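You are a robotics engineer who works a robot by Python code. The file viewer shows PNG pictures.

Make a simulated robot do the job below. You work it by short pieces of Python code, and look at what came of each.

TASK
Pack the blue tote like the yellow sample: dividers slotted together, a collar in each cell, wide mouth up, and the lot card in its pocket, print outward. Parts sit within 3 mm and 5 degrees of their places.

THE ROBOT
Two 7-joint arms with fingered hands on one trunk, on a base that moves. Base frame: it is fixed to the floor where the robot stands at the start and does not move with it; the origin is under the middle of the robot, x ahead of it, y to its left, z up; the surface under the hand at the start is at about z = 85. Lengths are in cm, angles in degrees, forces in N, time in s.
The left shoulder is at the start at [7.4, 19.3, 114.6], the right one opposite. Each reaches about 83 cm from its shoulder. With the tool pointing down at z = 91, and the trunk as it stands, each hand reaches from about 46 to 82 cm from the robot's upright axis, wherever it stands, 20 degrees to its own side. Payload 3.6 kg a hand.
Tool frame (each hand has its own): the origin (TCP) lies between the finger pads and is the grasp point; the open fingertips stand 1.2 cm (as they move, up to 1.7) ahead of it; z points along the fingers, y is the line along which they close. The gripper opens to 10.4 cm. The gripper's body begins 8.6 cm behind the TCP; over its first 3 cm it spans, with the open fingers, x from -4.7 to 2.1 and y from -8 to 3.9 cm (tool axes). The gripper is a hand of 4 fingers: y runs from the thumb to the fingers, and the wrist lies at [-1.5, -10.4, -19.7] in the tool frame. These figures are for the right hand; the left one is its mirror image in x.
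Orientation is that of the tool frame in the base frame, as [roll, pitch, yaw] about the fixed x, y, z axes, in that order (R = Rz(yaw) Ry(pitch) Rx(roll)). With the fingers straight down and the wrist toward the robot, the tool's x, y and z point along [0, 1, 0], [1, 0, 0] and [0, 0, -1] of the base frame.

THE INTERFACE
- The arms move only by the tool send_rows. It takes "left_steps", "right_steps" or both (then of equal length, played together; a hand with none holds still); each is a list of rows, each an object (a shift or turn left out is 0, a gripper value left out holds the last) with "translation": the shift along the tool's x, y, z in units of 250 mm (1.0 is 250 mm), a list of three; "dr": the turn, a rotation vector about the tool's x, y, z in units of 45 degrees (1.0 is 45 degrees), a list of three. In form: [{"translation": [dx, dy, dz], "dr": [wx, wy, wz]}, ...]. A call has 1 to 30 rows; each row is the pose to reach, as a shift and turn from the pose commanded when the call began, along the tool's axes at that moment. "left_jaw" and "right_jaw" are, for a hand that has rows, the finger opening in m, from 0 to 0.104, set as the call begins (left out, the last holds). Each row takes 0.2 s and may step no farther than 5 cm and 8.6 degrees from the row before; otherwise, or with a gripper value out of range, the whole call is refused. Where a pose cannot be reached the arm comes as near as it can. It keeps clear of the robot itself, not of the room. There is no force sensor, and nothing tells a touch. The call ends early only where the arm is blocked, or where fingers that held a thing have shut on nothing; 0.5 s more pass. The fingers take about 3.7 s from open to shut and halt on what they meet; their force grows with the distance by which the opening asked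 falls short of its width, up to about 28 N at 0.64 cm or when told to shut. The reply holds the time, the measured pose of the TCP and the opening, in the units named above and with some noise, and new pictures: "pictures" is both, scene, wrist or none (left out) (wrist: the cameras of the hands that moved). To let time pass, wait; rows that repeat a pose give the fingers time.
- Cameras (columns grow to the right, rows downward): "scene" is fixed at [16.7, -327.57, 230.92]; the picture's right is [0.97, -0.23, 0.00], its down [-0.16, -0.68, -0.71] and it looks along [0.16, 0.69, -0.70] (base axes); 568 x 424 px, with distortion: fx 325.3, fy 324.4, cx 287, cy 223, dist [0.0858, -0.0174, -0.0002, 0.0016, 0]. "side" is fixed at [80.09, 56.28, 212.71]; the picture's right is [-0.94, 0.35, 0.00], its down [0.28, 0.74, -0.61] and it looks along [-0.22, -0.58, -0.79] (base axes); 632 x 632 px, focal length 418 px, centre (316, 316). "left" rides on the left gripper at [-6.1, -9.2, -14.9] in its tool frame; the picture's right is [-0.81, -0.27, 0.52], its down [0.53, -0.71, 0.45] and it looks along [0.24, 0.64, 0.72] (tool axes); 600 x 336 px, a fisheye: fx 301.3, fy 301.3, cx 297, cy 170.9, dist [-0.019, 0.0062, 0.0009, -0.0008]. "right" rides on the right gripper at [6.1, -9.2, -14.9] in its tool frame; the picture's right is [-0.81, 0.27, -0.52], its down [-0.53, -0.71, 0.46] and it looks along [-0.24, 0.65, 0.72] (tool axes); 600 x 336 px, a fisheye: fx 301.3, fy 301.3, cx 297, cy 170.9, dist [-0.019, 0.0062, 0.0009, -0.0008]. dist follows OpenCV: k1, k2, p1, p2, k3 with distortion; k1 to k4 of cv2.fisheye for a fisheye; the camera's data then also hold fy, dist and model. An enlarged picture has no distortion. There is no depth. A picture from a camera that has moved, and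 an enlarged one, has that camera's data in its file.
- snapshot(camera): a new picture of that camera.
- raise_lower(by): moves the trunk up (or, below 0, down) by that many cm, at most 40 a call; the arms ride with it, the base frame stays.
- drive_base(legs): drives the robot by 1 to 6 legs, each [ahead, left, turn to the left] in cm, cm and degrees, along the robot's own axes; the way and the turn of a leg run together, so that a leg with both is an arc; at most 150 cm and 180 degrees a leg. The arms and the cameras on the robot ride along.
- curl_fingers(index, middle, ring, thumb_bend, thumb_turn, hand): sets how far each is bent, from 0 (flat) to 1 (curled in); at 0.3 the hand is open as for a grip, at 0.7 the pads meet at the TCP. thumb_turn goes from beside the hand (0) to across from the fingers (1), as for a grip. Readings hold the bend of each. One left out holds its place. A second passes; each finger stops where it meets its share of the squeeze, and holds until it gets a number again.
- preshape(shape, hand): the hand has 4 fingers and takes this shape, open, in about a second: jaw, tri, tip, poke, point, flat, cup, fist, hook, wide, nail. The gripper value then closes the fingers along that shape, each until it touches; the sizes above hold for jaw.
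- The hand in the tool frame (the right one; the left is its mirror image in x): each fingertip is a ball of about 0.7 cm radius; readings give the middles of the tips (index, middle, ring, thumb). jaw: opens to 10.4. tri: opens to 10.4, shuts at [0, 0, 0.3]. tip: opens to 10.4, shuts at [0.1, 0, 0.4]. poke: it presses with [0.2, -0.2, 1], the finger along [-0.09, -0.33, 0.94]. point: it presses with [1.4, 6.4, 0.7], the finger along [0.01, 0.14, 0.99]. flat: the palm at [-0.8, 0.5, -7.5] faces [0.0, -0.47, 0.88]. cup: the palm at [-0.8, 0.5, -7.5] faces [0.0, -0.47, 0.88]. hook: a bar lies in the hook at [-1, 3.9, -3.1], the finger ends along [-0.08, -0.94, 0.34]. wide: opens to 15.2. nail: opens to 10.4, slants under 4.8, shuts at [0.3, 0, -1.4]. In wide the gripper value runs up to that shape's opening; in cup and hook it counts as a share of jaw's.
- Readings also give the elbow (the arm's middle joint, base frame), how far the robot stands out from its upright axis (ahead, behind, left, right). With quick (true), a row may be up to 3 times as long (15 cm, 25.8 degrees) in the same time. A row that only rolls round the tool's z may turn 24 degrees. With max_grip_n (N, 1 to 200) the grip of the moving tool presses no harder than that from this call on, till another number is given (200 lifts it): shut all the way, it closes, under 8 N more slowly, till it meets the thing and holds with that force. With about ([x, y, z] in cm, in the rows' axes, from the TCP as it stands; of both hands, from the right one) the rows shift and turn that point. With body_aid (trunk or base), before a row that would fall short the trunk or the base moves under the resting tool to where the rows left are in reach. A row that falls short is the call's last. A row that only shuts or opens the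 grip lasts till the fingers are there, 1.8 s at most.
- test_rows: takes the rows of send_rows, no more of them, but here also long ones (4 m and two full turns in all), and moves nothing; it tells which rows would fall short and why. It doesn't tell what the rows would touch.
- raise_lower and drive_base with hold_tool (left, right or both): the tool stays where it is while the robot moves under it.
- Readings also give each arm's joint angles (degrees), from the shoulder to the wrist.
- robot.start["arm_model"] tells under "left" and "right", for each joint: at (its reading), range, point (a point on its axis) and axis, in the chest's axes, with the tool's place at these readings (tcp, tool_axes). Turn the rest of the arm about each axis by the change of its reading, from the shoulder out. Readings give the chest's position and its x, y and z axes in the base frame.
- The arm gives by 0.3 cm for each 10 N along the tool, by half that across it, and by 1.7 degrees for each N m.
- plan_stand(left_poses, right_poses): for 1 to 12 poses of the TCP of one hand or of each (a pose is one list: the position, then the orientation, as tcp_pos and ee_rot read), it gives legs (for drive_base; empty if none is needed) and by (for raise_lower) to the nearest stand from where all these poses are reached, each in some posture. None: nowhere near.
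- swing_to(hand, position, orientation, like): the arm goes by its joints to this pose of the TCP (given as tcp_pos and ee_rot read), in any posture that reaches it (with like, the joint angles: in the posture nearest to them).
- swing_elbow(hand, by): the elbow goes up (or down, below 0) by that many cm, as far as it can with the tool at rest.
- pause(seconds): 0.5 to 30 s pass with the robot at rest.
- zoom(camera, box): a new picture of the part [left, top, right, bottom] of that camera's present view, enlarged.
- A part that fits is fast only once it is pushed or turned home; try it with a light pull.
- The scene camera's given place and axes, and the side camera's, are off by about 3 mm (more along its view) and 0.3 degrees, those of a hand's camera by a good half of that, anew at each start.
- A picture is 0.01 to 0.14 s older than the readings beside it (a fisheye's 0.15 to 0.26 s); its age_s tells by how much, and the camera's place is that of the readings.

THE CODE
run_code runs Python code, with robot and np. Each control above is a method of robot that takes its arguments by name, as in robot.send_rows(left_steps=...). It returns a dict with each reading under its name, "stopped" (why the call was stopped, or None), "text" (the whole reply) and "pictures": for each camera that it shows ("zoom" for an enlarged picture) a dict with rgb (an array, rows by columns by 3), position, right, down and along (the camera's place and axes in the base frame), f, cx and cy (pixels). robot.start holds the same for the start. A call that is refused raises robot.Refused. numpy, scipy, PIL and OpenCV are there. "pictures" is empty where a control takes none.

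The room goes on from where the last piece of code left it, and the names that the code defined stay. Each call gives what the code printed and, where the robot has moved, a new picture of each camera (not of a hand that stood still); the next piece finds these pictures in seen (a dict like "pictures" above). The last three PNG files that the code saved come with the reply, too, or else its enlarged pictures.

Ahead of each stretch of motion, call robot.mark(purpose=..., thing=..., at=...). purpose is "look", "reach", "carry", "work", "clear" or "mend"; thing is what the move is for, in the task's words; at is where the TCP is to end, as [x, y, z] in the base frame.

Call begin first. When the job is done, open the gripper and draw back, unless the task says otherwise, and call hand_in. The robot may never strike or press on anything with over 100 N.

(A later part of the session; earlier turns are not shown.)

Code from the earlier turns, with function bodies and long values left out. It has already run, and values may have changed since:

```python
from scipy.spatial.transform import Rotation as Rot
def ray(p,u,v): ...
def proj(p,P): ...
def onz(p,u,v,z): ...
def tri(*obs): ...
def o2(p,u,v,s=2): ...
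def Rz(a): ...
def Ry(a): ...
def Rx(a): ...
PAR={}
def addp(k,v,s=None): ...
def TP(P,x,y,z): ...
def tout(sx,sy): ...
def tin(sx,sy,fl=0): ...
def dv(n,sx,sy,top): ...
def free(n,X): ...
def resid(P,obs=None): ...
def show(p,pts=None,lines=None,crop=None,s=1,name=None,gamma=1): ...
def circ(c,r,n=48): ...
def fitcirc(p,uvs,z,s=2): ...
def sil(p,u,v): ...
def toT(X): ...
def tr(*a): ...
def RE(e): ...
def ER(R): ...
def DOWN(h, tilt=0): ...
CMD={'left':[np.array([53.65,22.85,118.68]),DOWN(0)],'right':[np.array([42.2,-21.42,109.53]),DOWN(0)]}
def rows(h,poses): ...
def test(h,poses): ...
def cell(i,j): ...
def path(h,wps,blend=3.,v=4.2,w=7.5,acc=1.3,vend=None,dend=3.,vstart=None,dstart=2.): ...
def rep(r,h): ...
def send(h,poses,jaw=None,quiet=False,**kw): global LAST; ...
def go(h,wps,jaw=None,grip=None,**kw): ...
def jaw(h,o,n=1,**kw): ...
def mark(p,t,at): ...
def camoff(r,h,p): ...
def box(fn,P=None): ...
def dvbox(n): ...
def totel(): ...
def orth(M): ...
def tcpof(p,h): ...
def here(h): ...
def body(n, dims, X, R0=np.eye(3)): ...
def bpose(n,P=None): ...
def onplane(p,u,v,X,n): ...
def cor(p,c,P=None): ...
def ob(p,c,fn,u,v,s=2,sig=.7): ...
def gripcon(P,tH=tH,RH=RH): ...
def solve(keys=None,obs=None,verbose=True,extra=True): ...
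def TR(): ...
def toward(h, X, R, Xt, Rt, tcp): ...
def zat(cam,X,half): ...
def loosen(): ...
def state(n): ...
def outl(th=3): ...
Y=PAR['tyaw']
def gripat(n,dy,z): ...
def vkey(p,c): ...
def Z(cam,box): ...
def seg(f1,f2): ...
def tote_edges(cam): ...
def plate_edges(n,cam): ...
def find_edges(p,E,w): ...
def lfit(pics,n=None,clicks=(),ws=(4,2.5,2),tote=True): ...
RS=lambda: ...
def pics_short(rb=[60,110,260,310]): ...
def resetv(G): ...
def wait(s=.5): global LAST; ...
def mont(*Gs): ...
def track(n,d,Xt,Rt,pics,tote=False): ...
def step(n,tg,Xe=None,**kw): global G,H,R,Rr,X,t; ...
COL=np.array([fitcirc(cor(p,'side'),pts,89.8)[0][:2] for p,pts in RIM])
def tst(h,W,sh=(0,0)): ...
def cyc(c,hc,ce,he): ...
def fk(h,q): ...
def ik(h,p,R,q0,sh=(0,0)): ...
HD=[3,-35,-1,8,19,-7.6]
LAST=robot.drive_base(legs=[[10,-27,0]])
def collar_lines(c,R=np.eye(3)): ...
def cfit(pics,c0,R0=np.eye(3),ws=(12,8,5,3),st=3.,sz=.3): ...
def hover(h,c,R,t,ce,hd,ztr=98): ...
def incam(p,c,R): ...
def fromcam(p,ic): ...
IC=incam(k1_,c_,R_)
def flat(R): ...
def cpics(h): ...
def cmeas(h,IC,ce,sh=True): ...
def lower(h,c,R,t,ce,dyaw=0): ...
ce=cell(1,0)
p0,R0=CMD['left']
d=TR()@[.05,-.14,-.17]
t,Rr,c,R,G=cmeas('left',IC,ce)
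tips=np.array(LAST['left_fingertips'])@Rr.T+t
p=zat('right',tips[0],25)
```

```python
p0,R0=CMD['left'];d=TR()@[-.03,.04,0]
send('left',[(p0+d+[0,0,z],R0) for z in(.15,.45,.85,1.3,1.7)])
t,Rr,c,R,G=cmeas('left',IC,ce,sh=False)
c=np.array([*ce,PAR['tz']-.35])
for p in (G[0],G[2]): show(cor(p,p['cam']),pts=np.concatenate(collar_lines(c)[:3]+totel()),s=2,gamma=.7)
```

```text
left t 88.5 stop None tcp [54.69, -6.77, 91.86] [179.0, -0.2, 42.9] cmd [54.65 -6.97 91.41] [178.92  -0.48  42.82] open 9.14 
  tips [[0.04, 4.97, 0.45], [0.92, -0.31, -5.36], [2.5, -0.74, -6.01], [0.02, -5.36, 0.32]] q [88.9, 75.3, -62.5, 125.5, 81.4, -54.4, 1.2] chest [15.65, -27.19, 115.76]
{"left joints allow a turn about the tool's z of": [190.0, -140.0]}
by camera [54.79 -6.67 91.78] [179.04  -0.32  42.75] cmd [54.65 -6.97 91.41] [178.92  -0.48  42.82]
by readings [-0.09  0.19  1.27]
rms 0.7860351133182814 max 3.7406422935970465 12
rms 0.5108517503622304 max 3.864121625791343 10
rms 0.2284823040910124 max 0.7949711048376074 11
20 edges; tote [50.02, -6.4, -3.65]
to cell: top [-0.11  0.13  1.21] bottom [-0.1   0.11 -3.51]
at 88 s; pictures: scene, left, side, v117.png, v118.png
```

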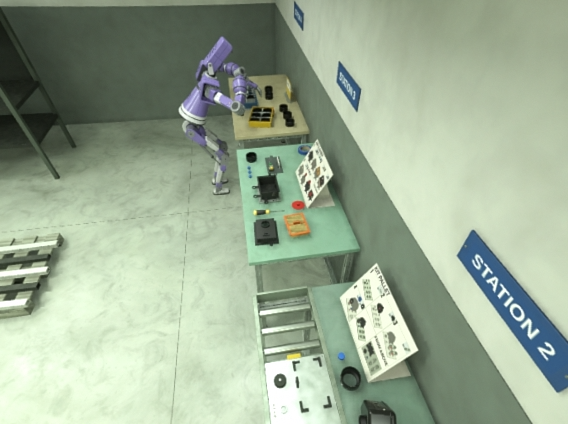

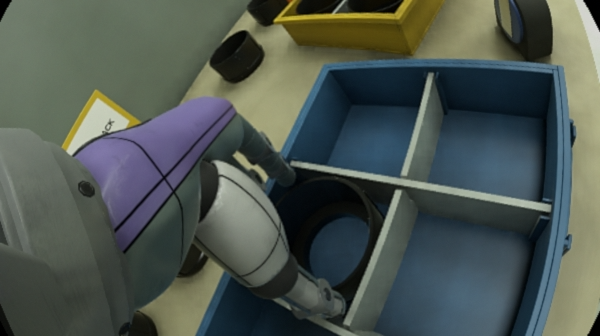

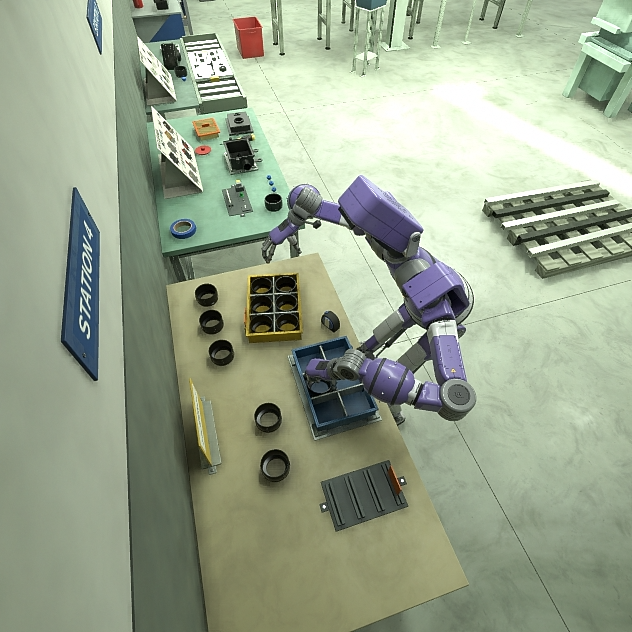

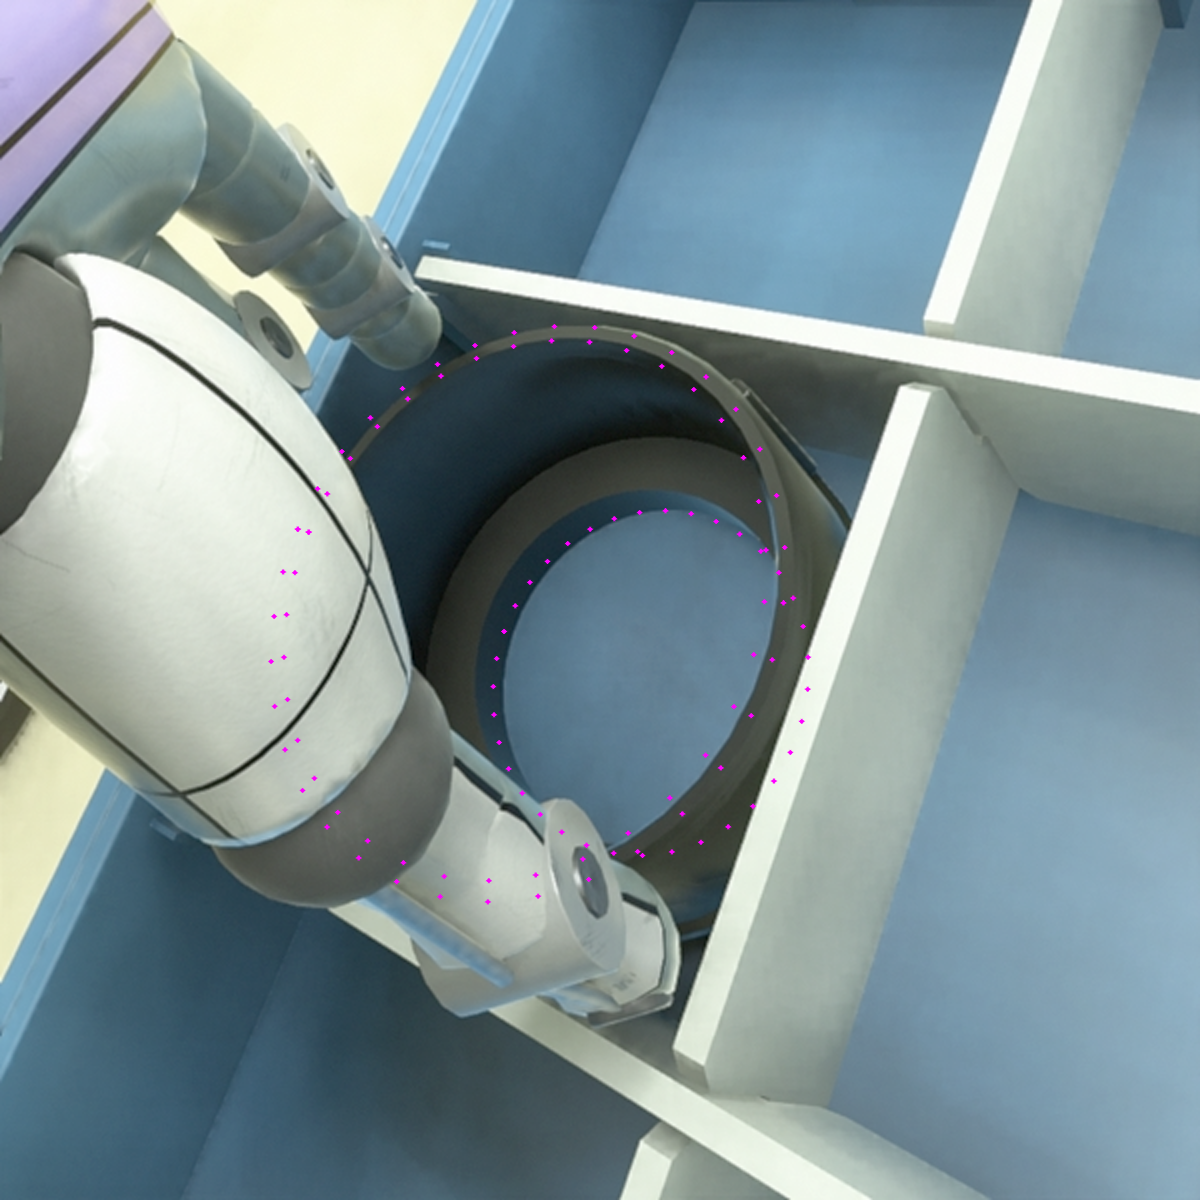

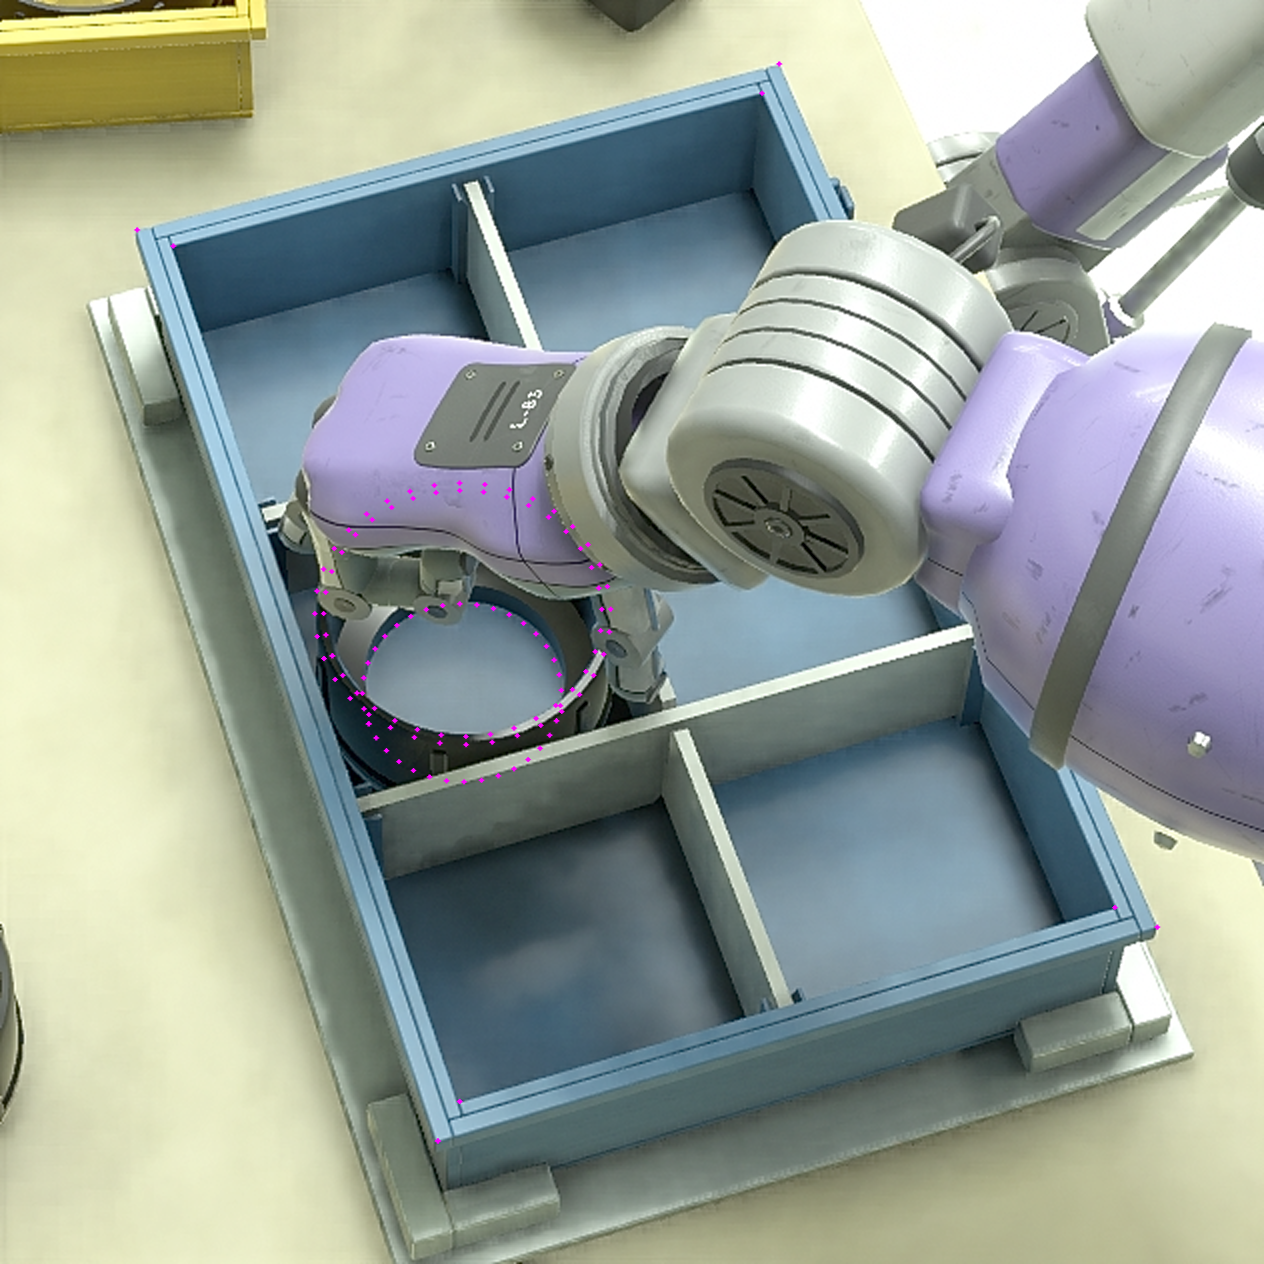

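```python
OFFS={'left':np.array([.13,.2,.35]),'right':np.array([0.,0,0])}
def reach(h,i,ztr=95.5,z=89.38,**kw):
    R=DOWN(HD[i]);g=np.array([*COL[i],z])+R@[0,.17,0]-OFFS[h]
    p0,R0=CMD[h]
    W=([([*p0[:2],ztr],R0)] if p0[2]<ztr-1 else [])+[([*g[:2],ztr],R),(g,R)]
    s=tst(h,W);assert 'every row' in s,s
    mark('reach','collar',g)
    go(h,W,jaw=10.4,blend=2,vend=1.1,dend=1.5,**kw)
    t,Rr=here(h);p=cpics(h)[0];c,R=cfit([p],[*COL[i],89.8],st=.01,sz=.03);print('in hand',Rr.T@(c-t))
    show(cor(p,h),pts=np.concatenate(collar_lines(c,R)[:3]),s=1.5,gamma=.6)
    return t,Rr,c
def tote_view(cells):
    p=Z('side',[280,330,388,438]);lfit([p],None,(),ws=(4,2.5),tote=True)
    show(cor(p,'side'),pts=np.concatenate([l for a in cells for l in collar_lines([*cell(*a),PAR['tz']-.35])[:1]]+totel()),s=2,gamma=.7);return p
t,Rr,c=reach('left',1)
p=tote_view([(1,0)])
```

```text
left t 91.1 stop None tcp [73.93, -2.28, 89.38] [-179.7, 0.3, 55.1] cmd [74.01 -2.49 89.03] [180.   0.  55.] open 9.79 
  tips [[0.05, 5.71, 0.26], [0.89, -0.34, -4.76], [2.44, -0.67, -5.6], [-0.02, -5.83, 0.04]] q [97.8, 48.5, -64.2, 75.9, 81.9, -59.1, -13.2] chest [15.63, -27.19, 115.63]
{"left joints allow a turn about the tool's z of": [50.0, -150.0]}
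by camera [74.13 -2.3  89.5 ] [-179.88    0.12   55.14] cmd [74.01 -2.49 89.03] [180.   0.  55.]
collar [74.21 -2.22 89.62] tilt [-0. -0.] n [28, 13, 31] med 0.26
in hand [ 0.11  0.02 -0.13]
rms 0.18175089448198772 max 0.6102483309091608 6
rms 0.18766329698833148 max 0.6254193403067635 5
7 edges; tote [50.02, -6.41, -3.65]
at 91 s; pictures: scene, left, side, v119.png, v120.png
```

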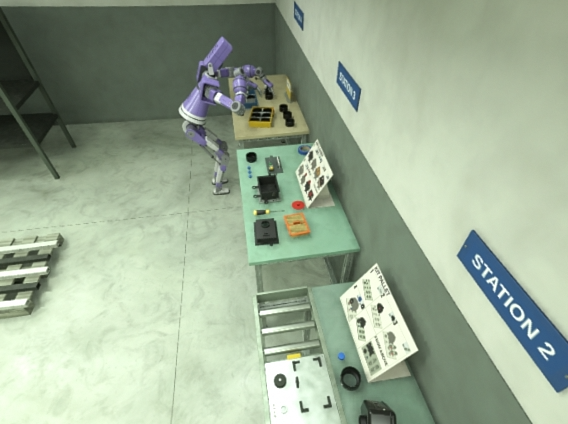

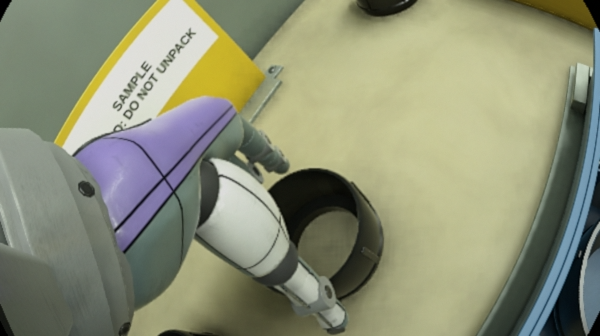

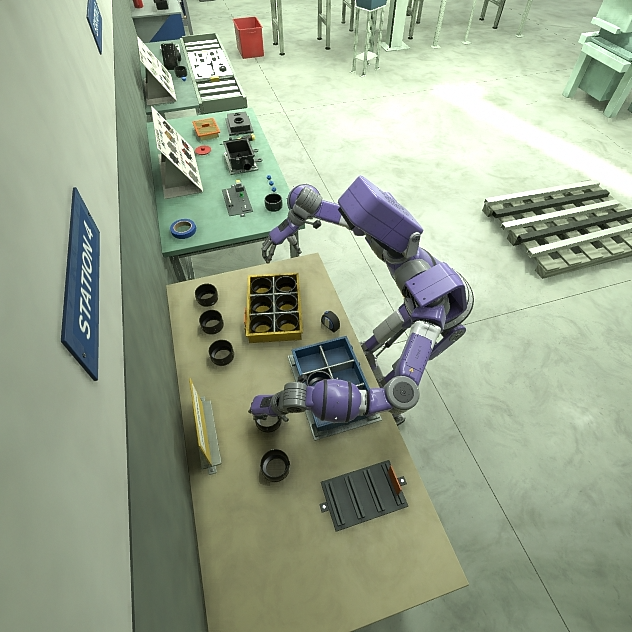

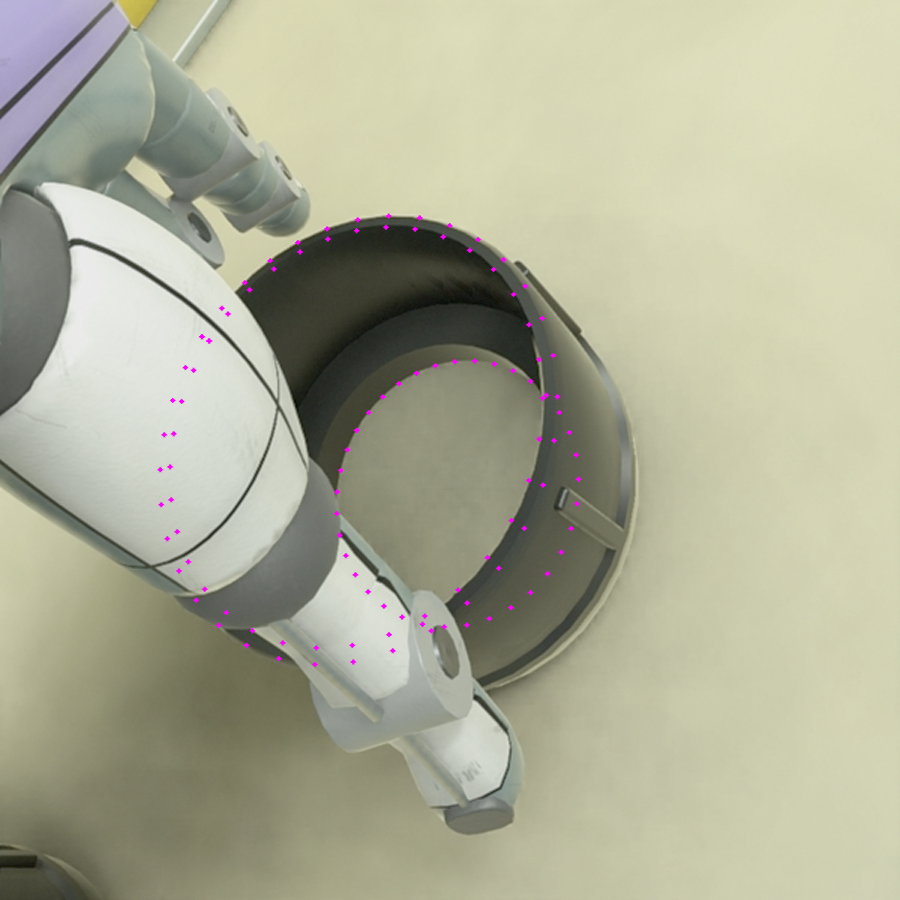

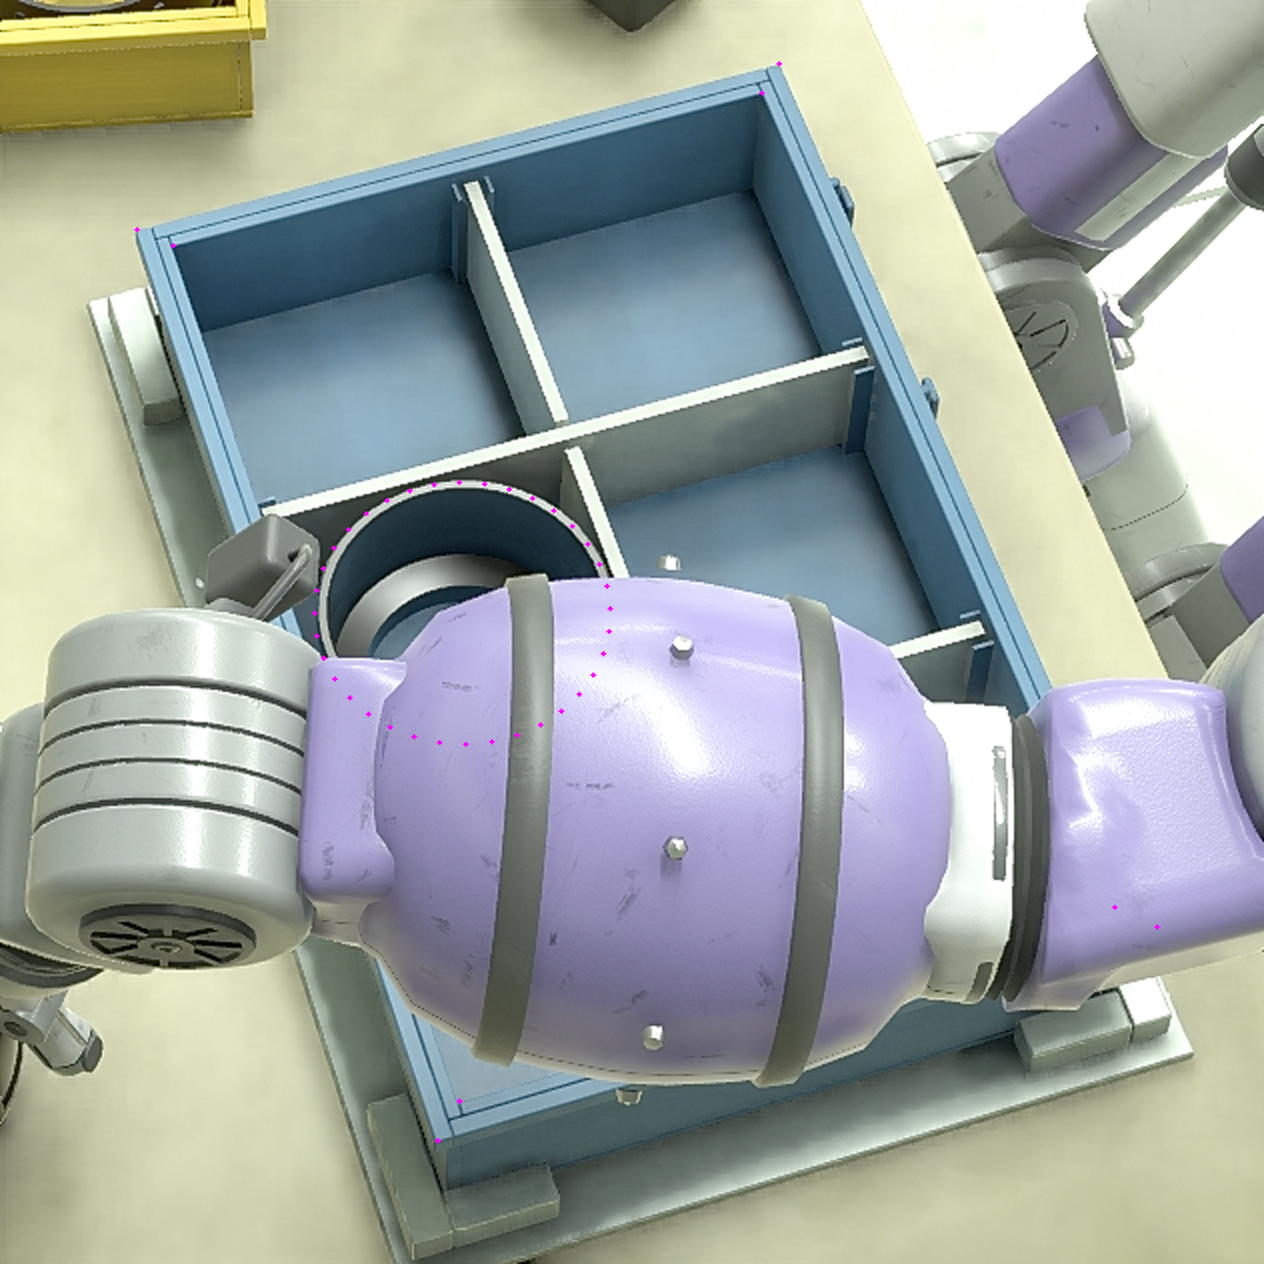

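```python
def pinch(h,c):
    r=jaw(h,0,max_grip_n=7)
    t,Rr=here(h);p=cpics(h)[0];c,R=cfit([p],[c[0],c[1],89.8],st=1,sz=.1);ih=Rr.T@(c-t);print('in hand',ih)
    tp=np.array(r[h+'_fingertips']);sep=tp[0,1]-tp[3,1];print('sep',sep)
    assert 9.3<sep<9.95 and abs(ih[0])<.3
    return t,c,R,incam(p,c,R)
t,c,R,IC=pinch('left',COL[1])
ce=cell(1,-1)
mark('carry','collar',[*ce,90.2])
R=Rot.from_rotvec(CMD['left'][1][:,0]*.8,degrees=True).as_matrix()@R
hover('left',c,R,t,ce,Y-45)
t,Rr,c,R,G=cmeas('left',IC,ce)
```

```text
left t 92.4 stop None tcp [73.92, -2.25, 89.47] [-179.5, 0.1, 55.2] cmd [74.01 -2.49 89.03] [180.   0.  55.] open 9.62 
  tips [[0.06, 4.65, 0.57], [0.92, -0.27, -5.29], [2.49, -0.72, -6.14], [0.06, -5.11, 0.44]] q [98.0, 48.4, -64.2, 75.9, 81.8, -59.4, -13.1] chest [15.6, -27.19, 115.63]
{"left joints allow a turn about the tool's z of": [50.0, -150.0]}
by camera [74.02 -2.37 89.43] [-179.55    0.12   55.18] cmd [74.01 -2.49 89.03] [180.   0.  55.]
collar [73.92 -2.18 89.76] tilt [0.04 0.16] n [29, 12, 30] med 0.22
in hand [ 0.1  -0.19 -0.33]
sep 9.760000000000002
left t 95.7 stop None tcp [54.28, -16.08, 96.12] [179.2, 0.0, 41.4] cmd [ 54.18 -16.49  95.68] [179.05  -0.06  41.32] open 9.43 
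  tips [[-0.05, 4.82, 0.52], [0.95, -0.19, -5.93], [2.46, -0.37, -6.51], [-0.06, -5.1, 0.34]] q [99.0, 59.6, -63.9, 129.5, 75.0, -66.7, 19.6] chest [15.62, -27.19, 115.66]
{"left joints allow a turn about the tool's z of": [200.0, -170.0]}
by camera [ 54.34 -16.28  96.2 ] [179.13   0.21  41.23] cmd [ 54.18 -16.49  95.68] [179.05  -0.06  41.32]
by readings [0.15 0.1  5.54]
rms 0.9491352504498559 max 4.06471098021876 12
rms 0.2121620281392005 max 1.6562713376831277 9
rms 0.2097961326586794 max 1.6404418021186695 5
17 edges; tote [50.03, -6.4, -3.56]
to cell: top [0.13 0.19 5.37] bottom [0.17 0.11 0.65]
at 96 s; pictures: scene, left, side, v121.png, v122.png
```

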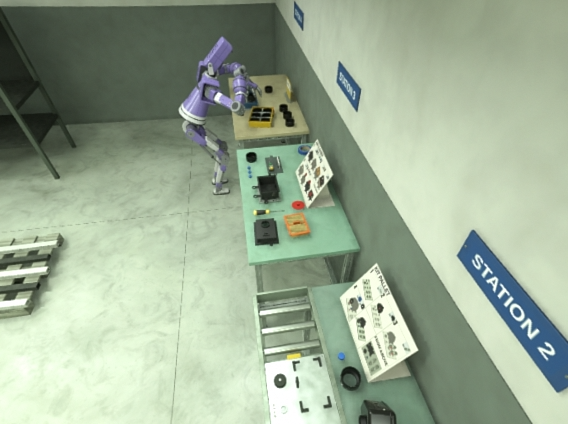

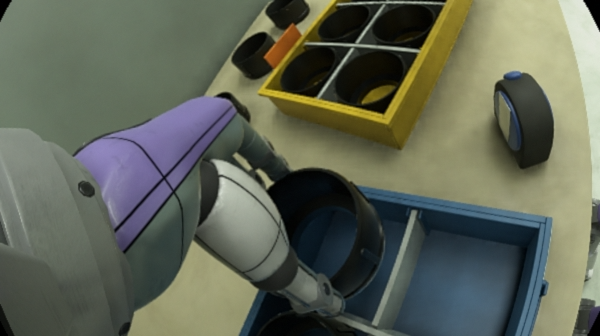

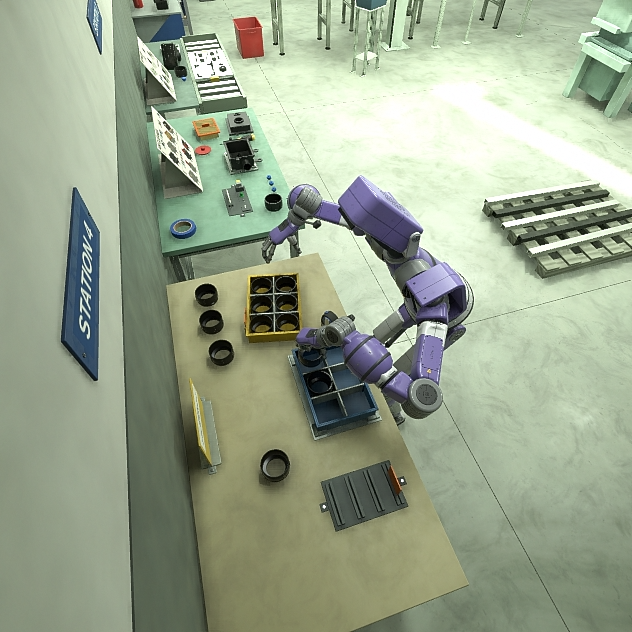

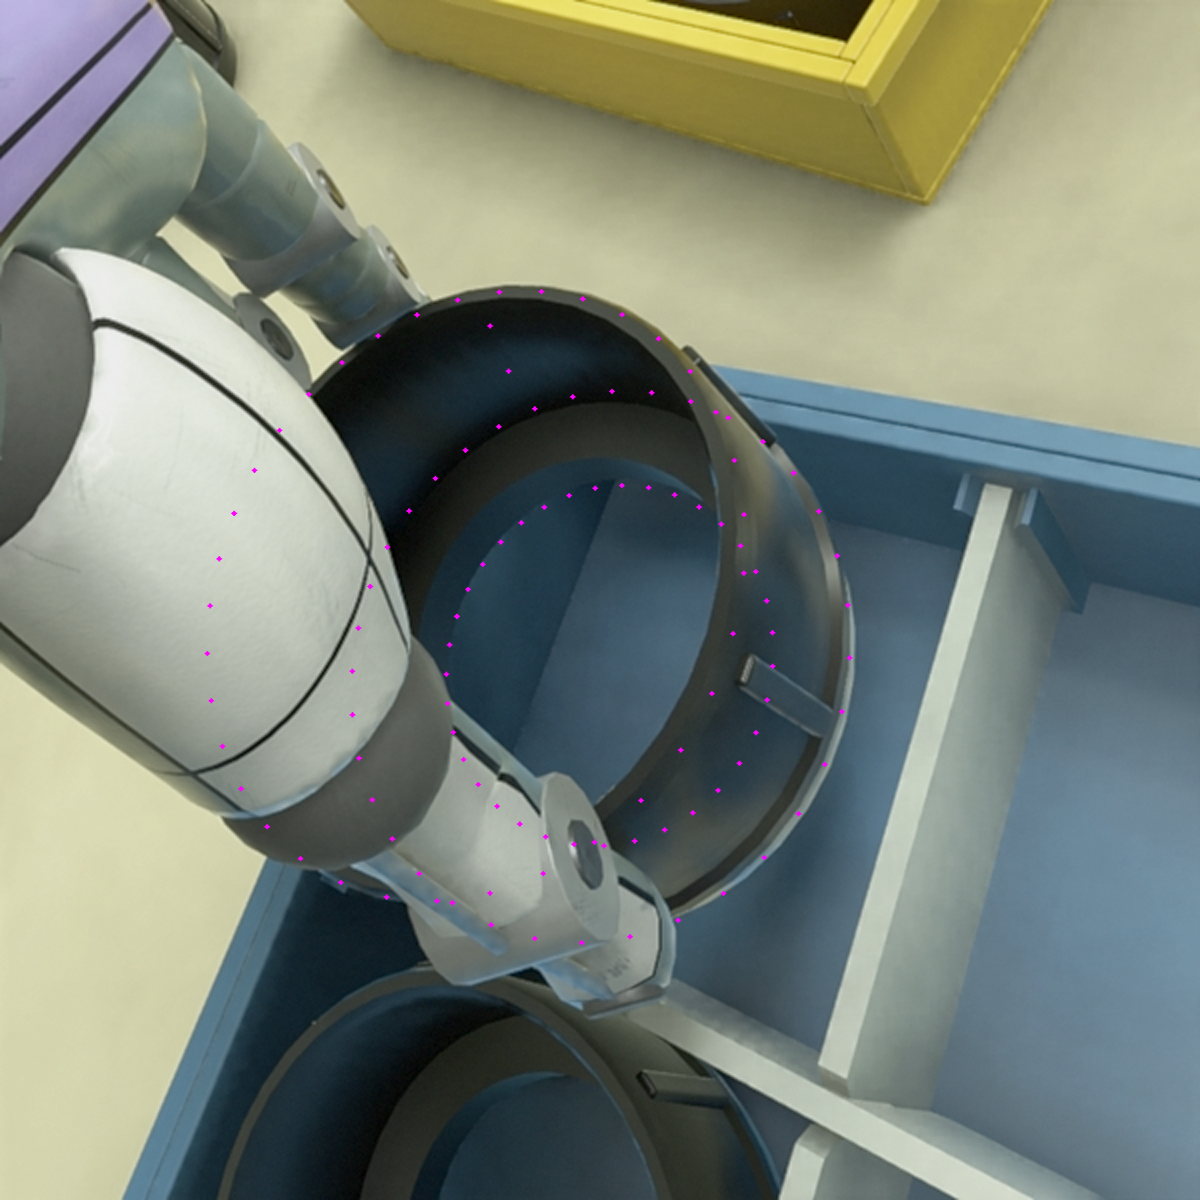

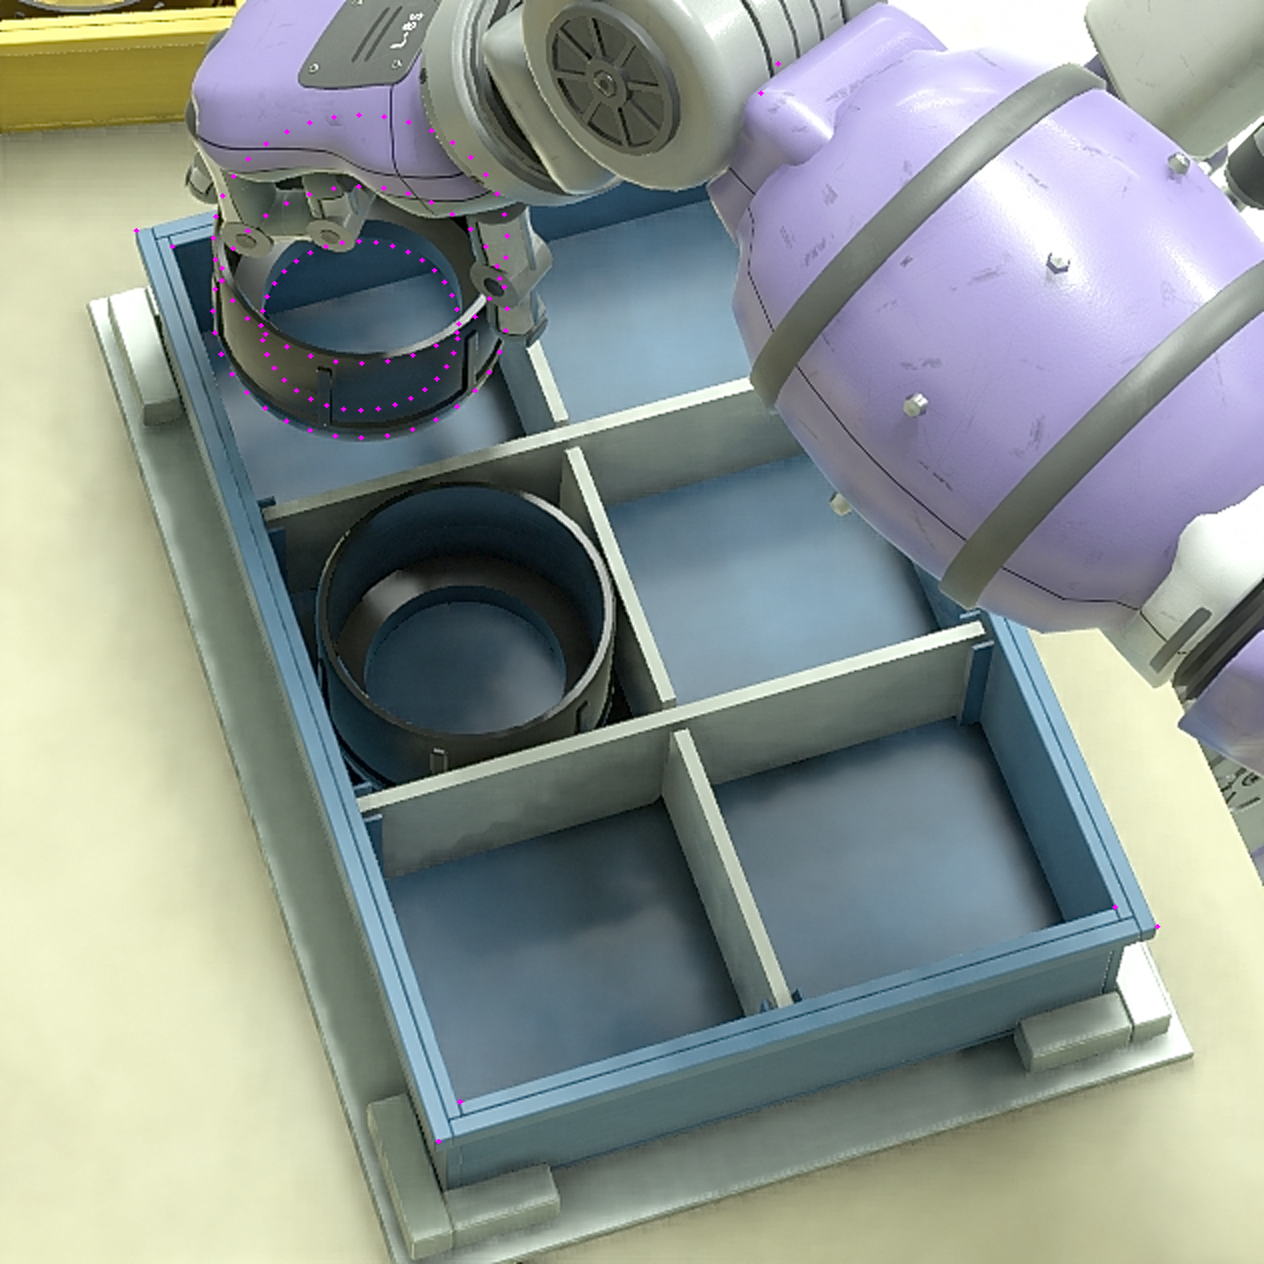

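```python
import inspect
c_=c+np.array([0.03,-0.05,0])
mark('carry','collar',[*ce,90.2])
lower('left',c_,R,t,ce)
t,Rr,c,R,G=cmeas('left',IC,ce)
print(LAST['left_fingertips'])
```

```text
left t 97.8 stop None tcp [54.06, -16.63, 90.43] [-179.8, 0.0, 41.2] cmd [ 54.   -16.62  89.93] [-179.91   -0.37   41.32] open 9.39 
  tips [[-0.01, 4.74, 0.6], [0.95, -0.19, -5.93], [2.46, -0.37, -6.51], [-0.11, -5.0, 0.41]] q [92.1, 58.8, -67.5, 129.0, 66.2, -62.6, 20.1] chest [15.62, -27.19, 115.66]
{"left joints allow a turn about the tool's z of": [200.0, -130.0]}
by camera [ 54.02 -16.53  90.53] [-179.78   -0.01   41.24] cmd [ 54.   -16.62  89.93] [-179.91   -0.37   41.32]
by readings [-0.15 -0.18 -0.13]
rms 0.24993785371215543 max 1.4685366355168725 10
rms 0.2418243628898163 max 1.4423021220610897 8
rms 0.243879128243979 max 1.3998683110308974 6
15 edges; tote [50.04, -6.4, -3.56]
to cell: top [-0.15 -0.2  -0.16] bottom [-0.14 -0.21 -4.88]
[[-0.01, 4.74, 0.6], [0.95, -0.19, -5.93], [2.46, -0.37, -6.51], [-0.11, -5.0, 0.41]]
at 98 s; pictures: scene, left, side, v123.png, v124.png
```

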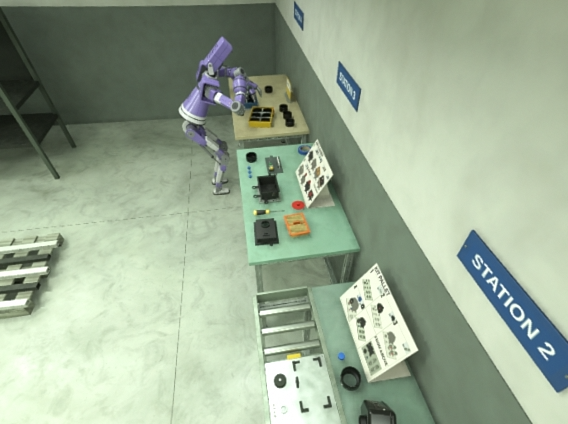

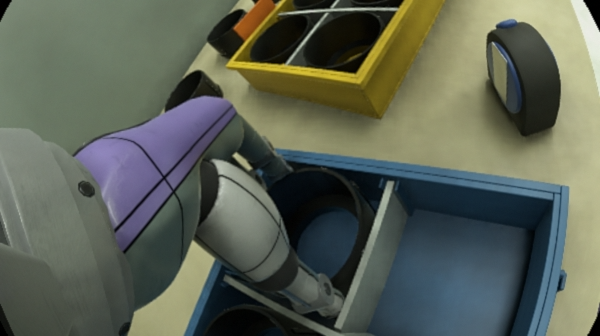

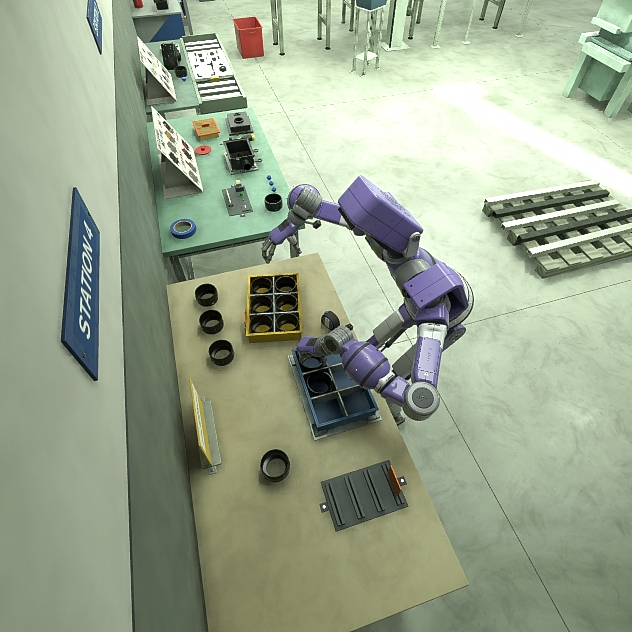

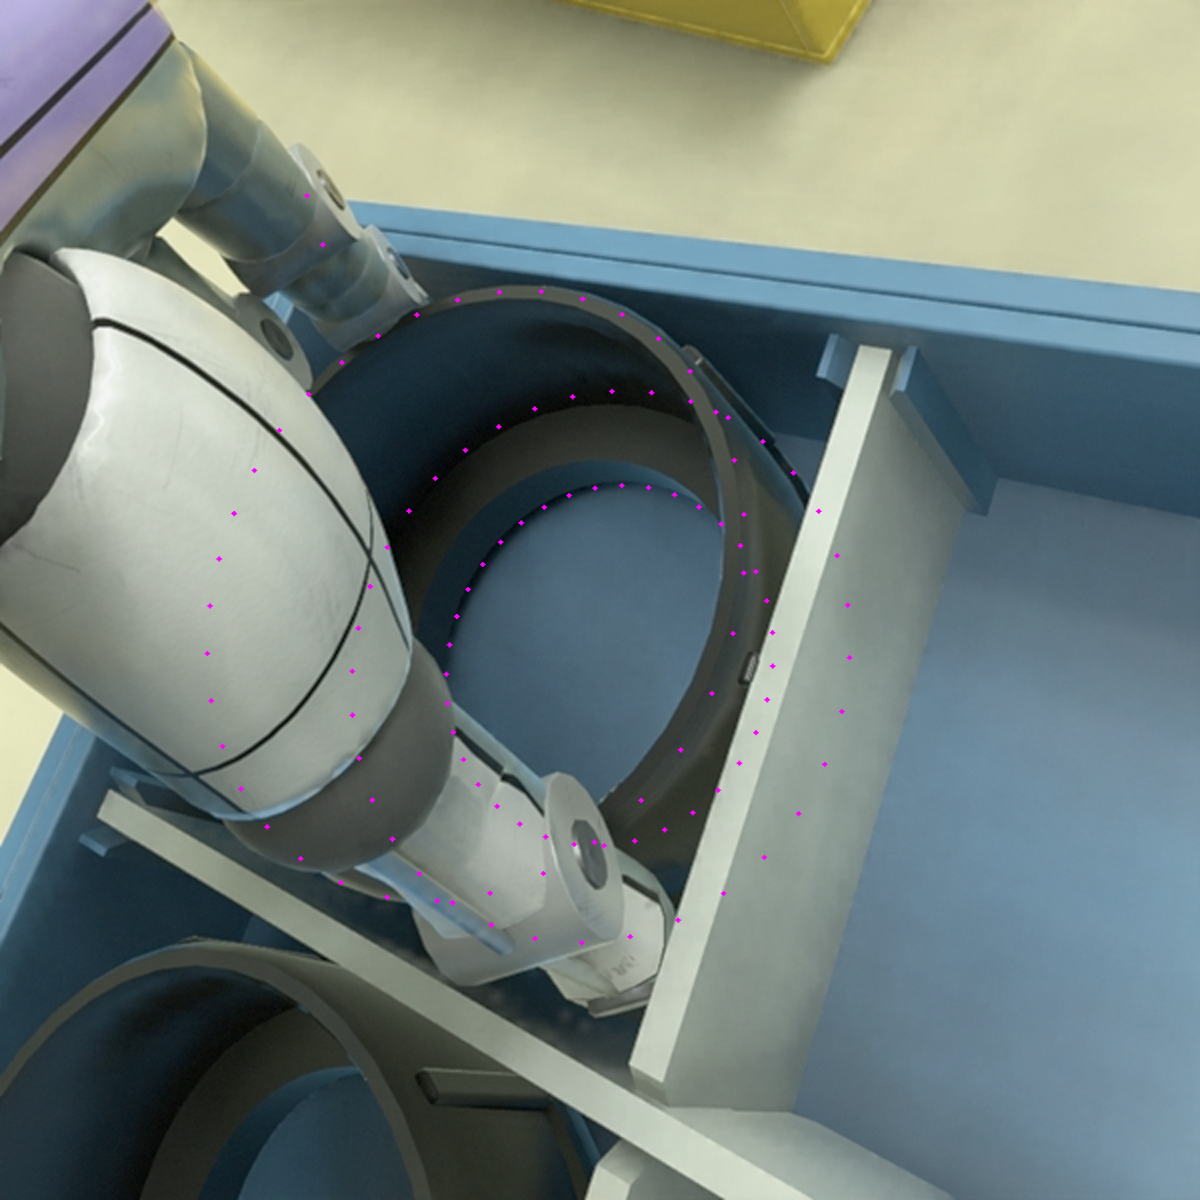

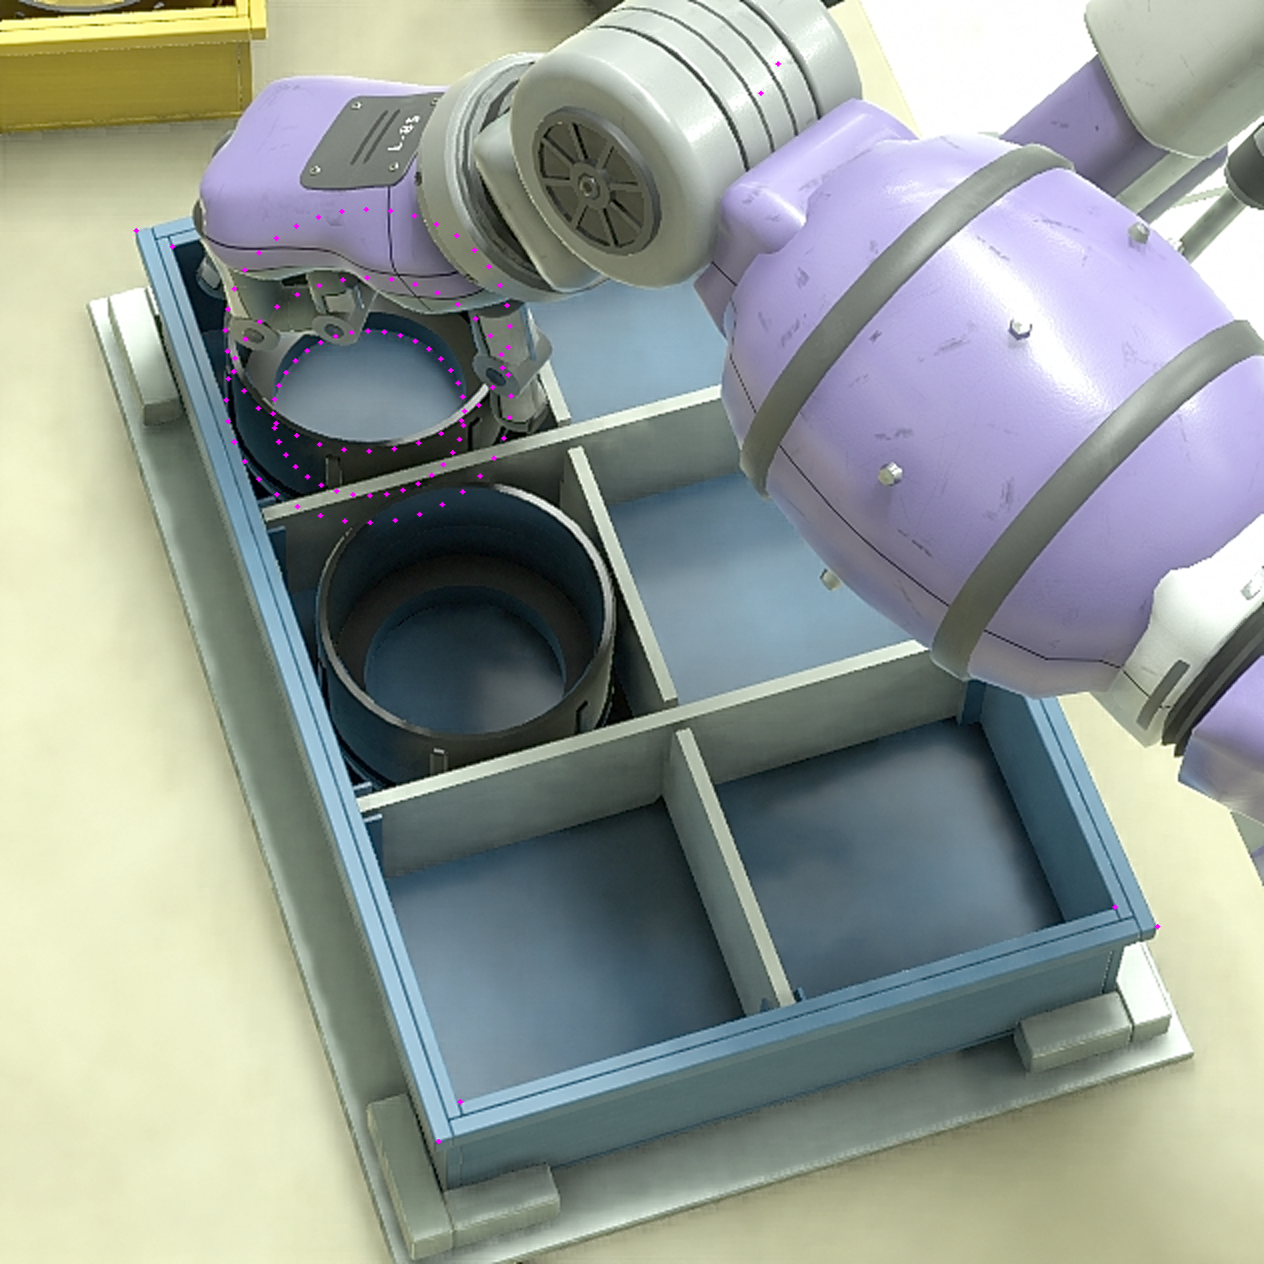

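```python
p0,R0=CMD['left']
p1=p0+TR()@np.array([.14,.22,-.14])
send('left',[(p0+TR()@np.array([.1,.16,-.02]),R0),(p1,R0)],None)
t,Rr,c,R,G=cmeas('left',IC,ce)
```

```text
left t 98.4 stop None tcp [54.21, -16.13, 90.19] [-179.7, 0.0, 41.2] cmd [ 54.16 -16.41  89.79] [-179.91   -0.37   41.32] open 9.39 
  tips [[-0.01, 4.74, 0.6], [0.95, -0.19, -5.93], [2.46, -0.37, -6.51], [-0.11, -5.0, 0.41]] q [91.9, 59.2, -67.5, 128.6, 66.5, -62.1, 19.2] chest [15.62, -27.18, 115.66]
{"left joints allow a turn about the tool's z of": [200.0, -130.0]}
by camera [ 54.24 -16.19  90.39] [-179.85   -0.06   41.26] cmd [ 54.16 -16.41  89.79] [-179.91   -0.37   41.32]
by readings [ 0.05  0.18 -0.26]
rms 1.8577504424334101 max 26.876273217010887 19
rms 0.1802673356286877 max 1.3441535364158514 17
rms 0.16585952370244594 max 1.3248728327424522 7
11 edges; tote [50.04, -6.39, -3.53]
to cell: top [ 0.06  0.03 -0.15] bottom [ 0.07  0.02 -4.87]
at 98 s; pictures: scene, left, side, v125.png, v126.png
```

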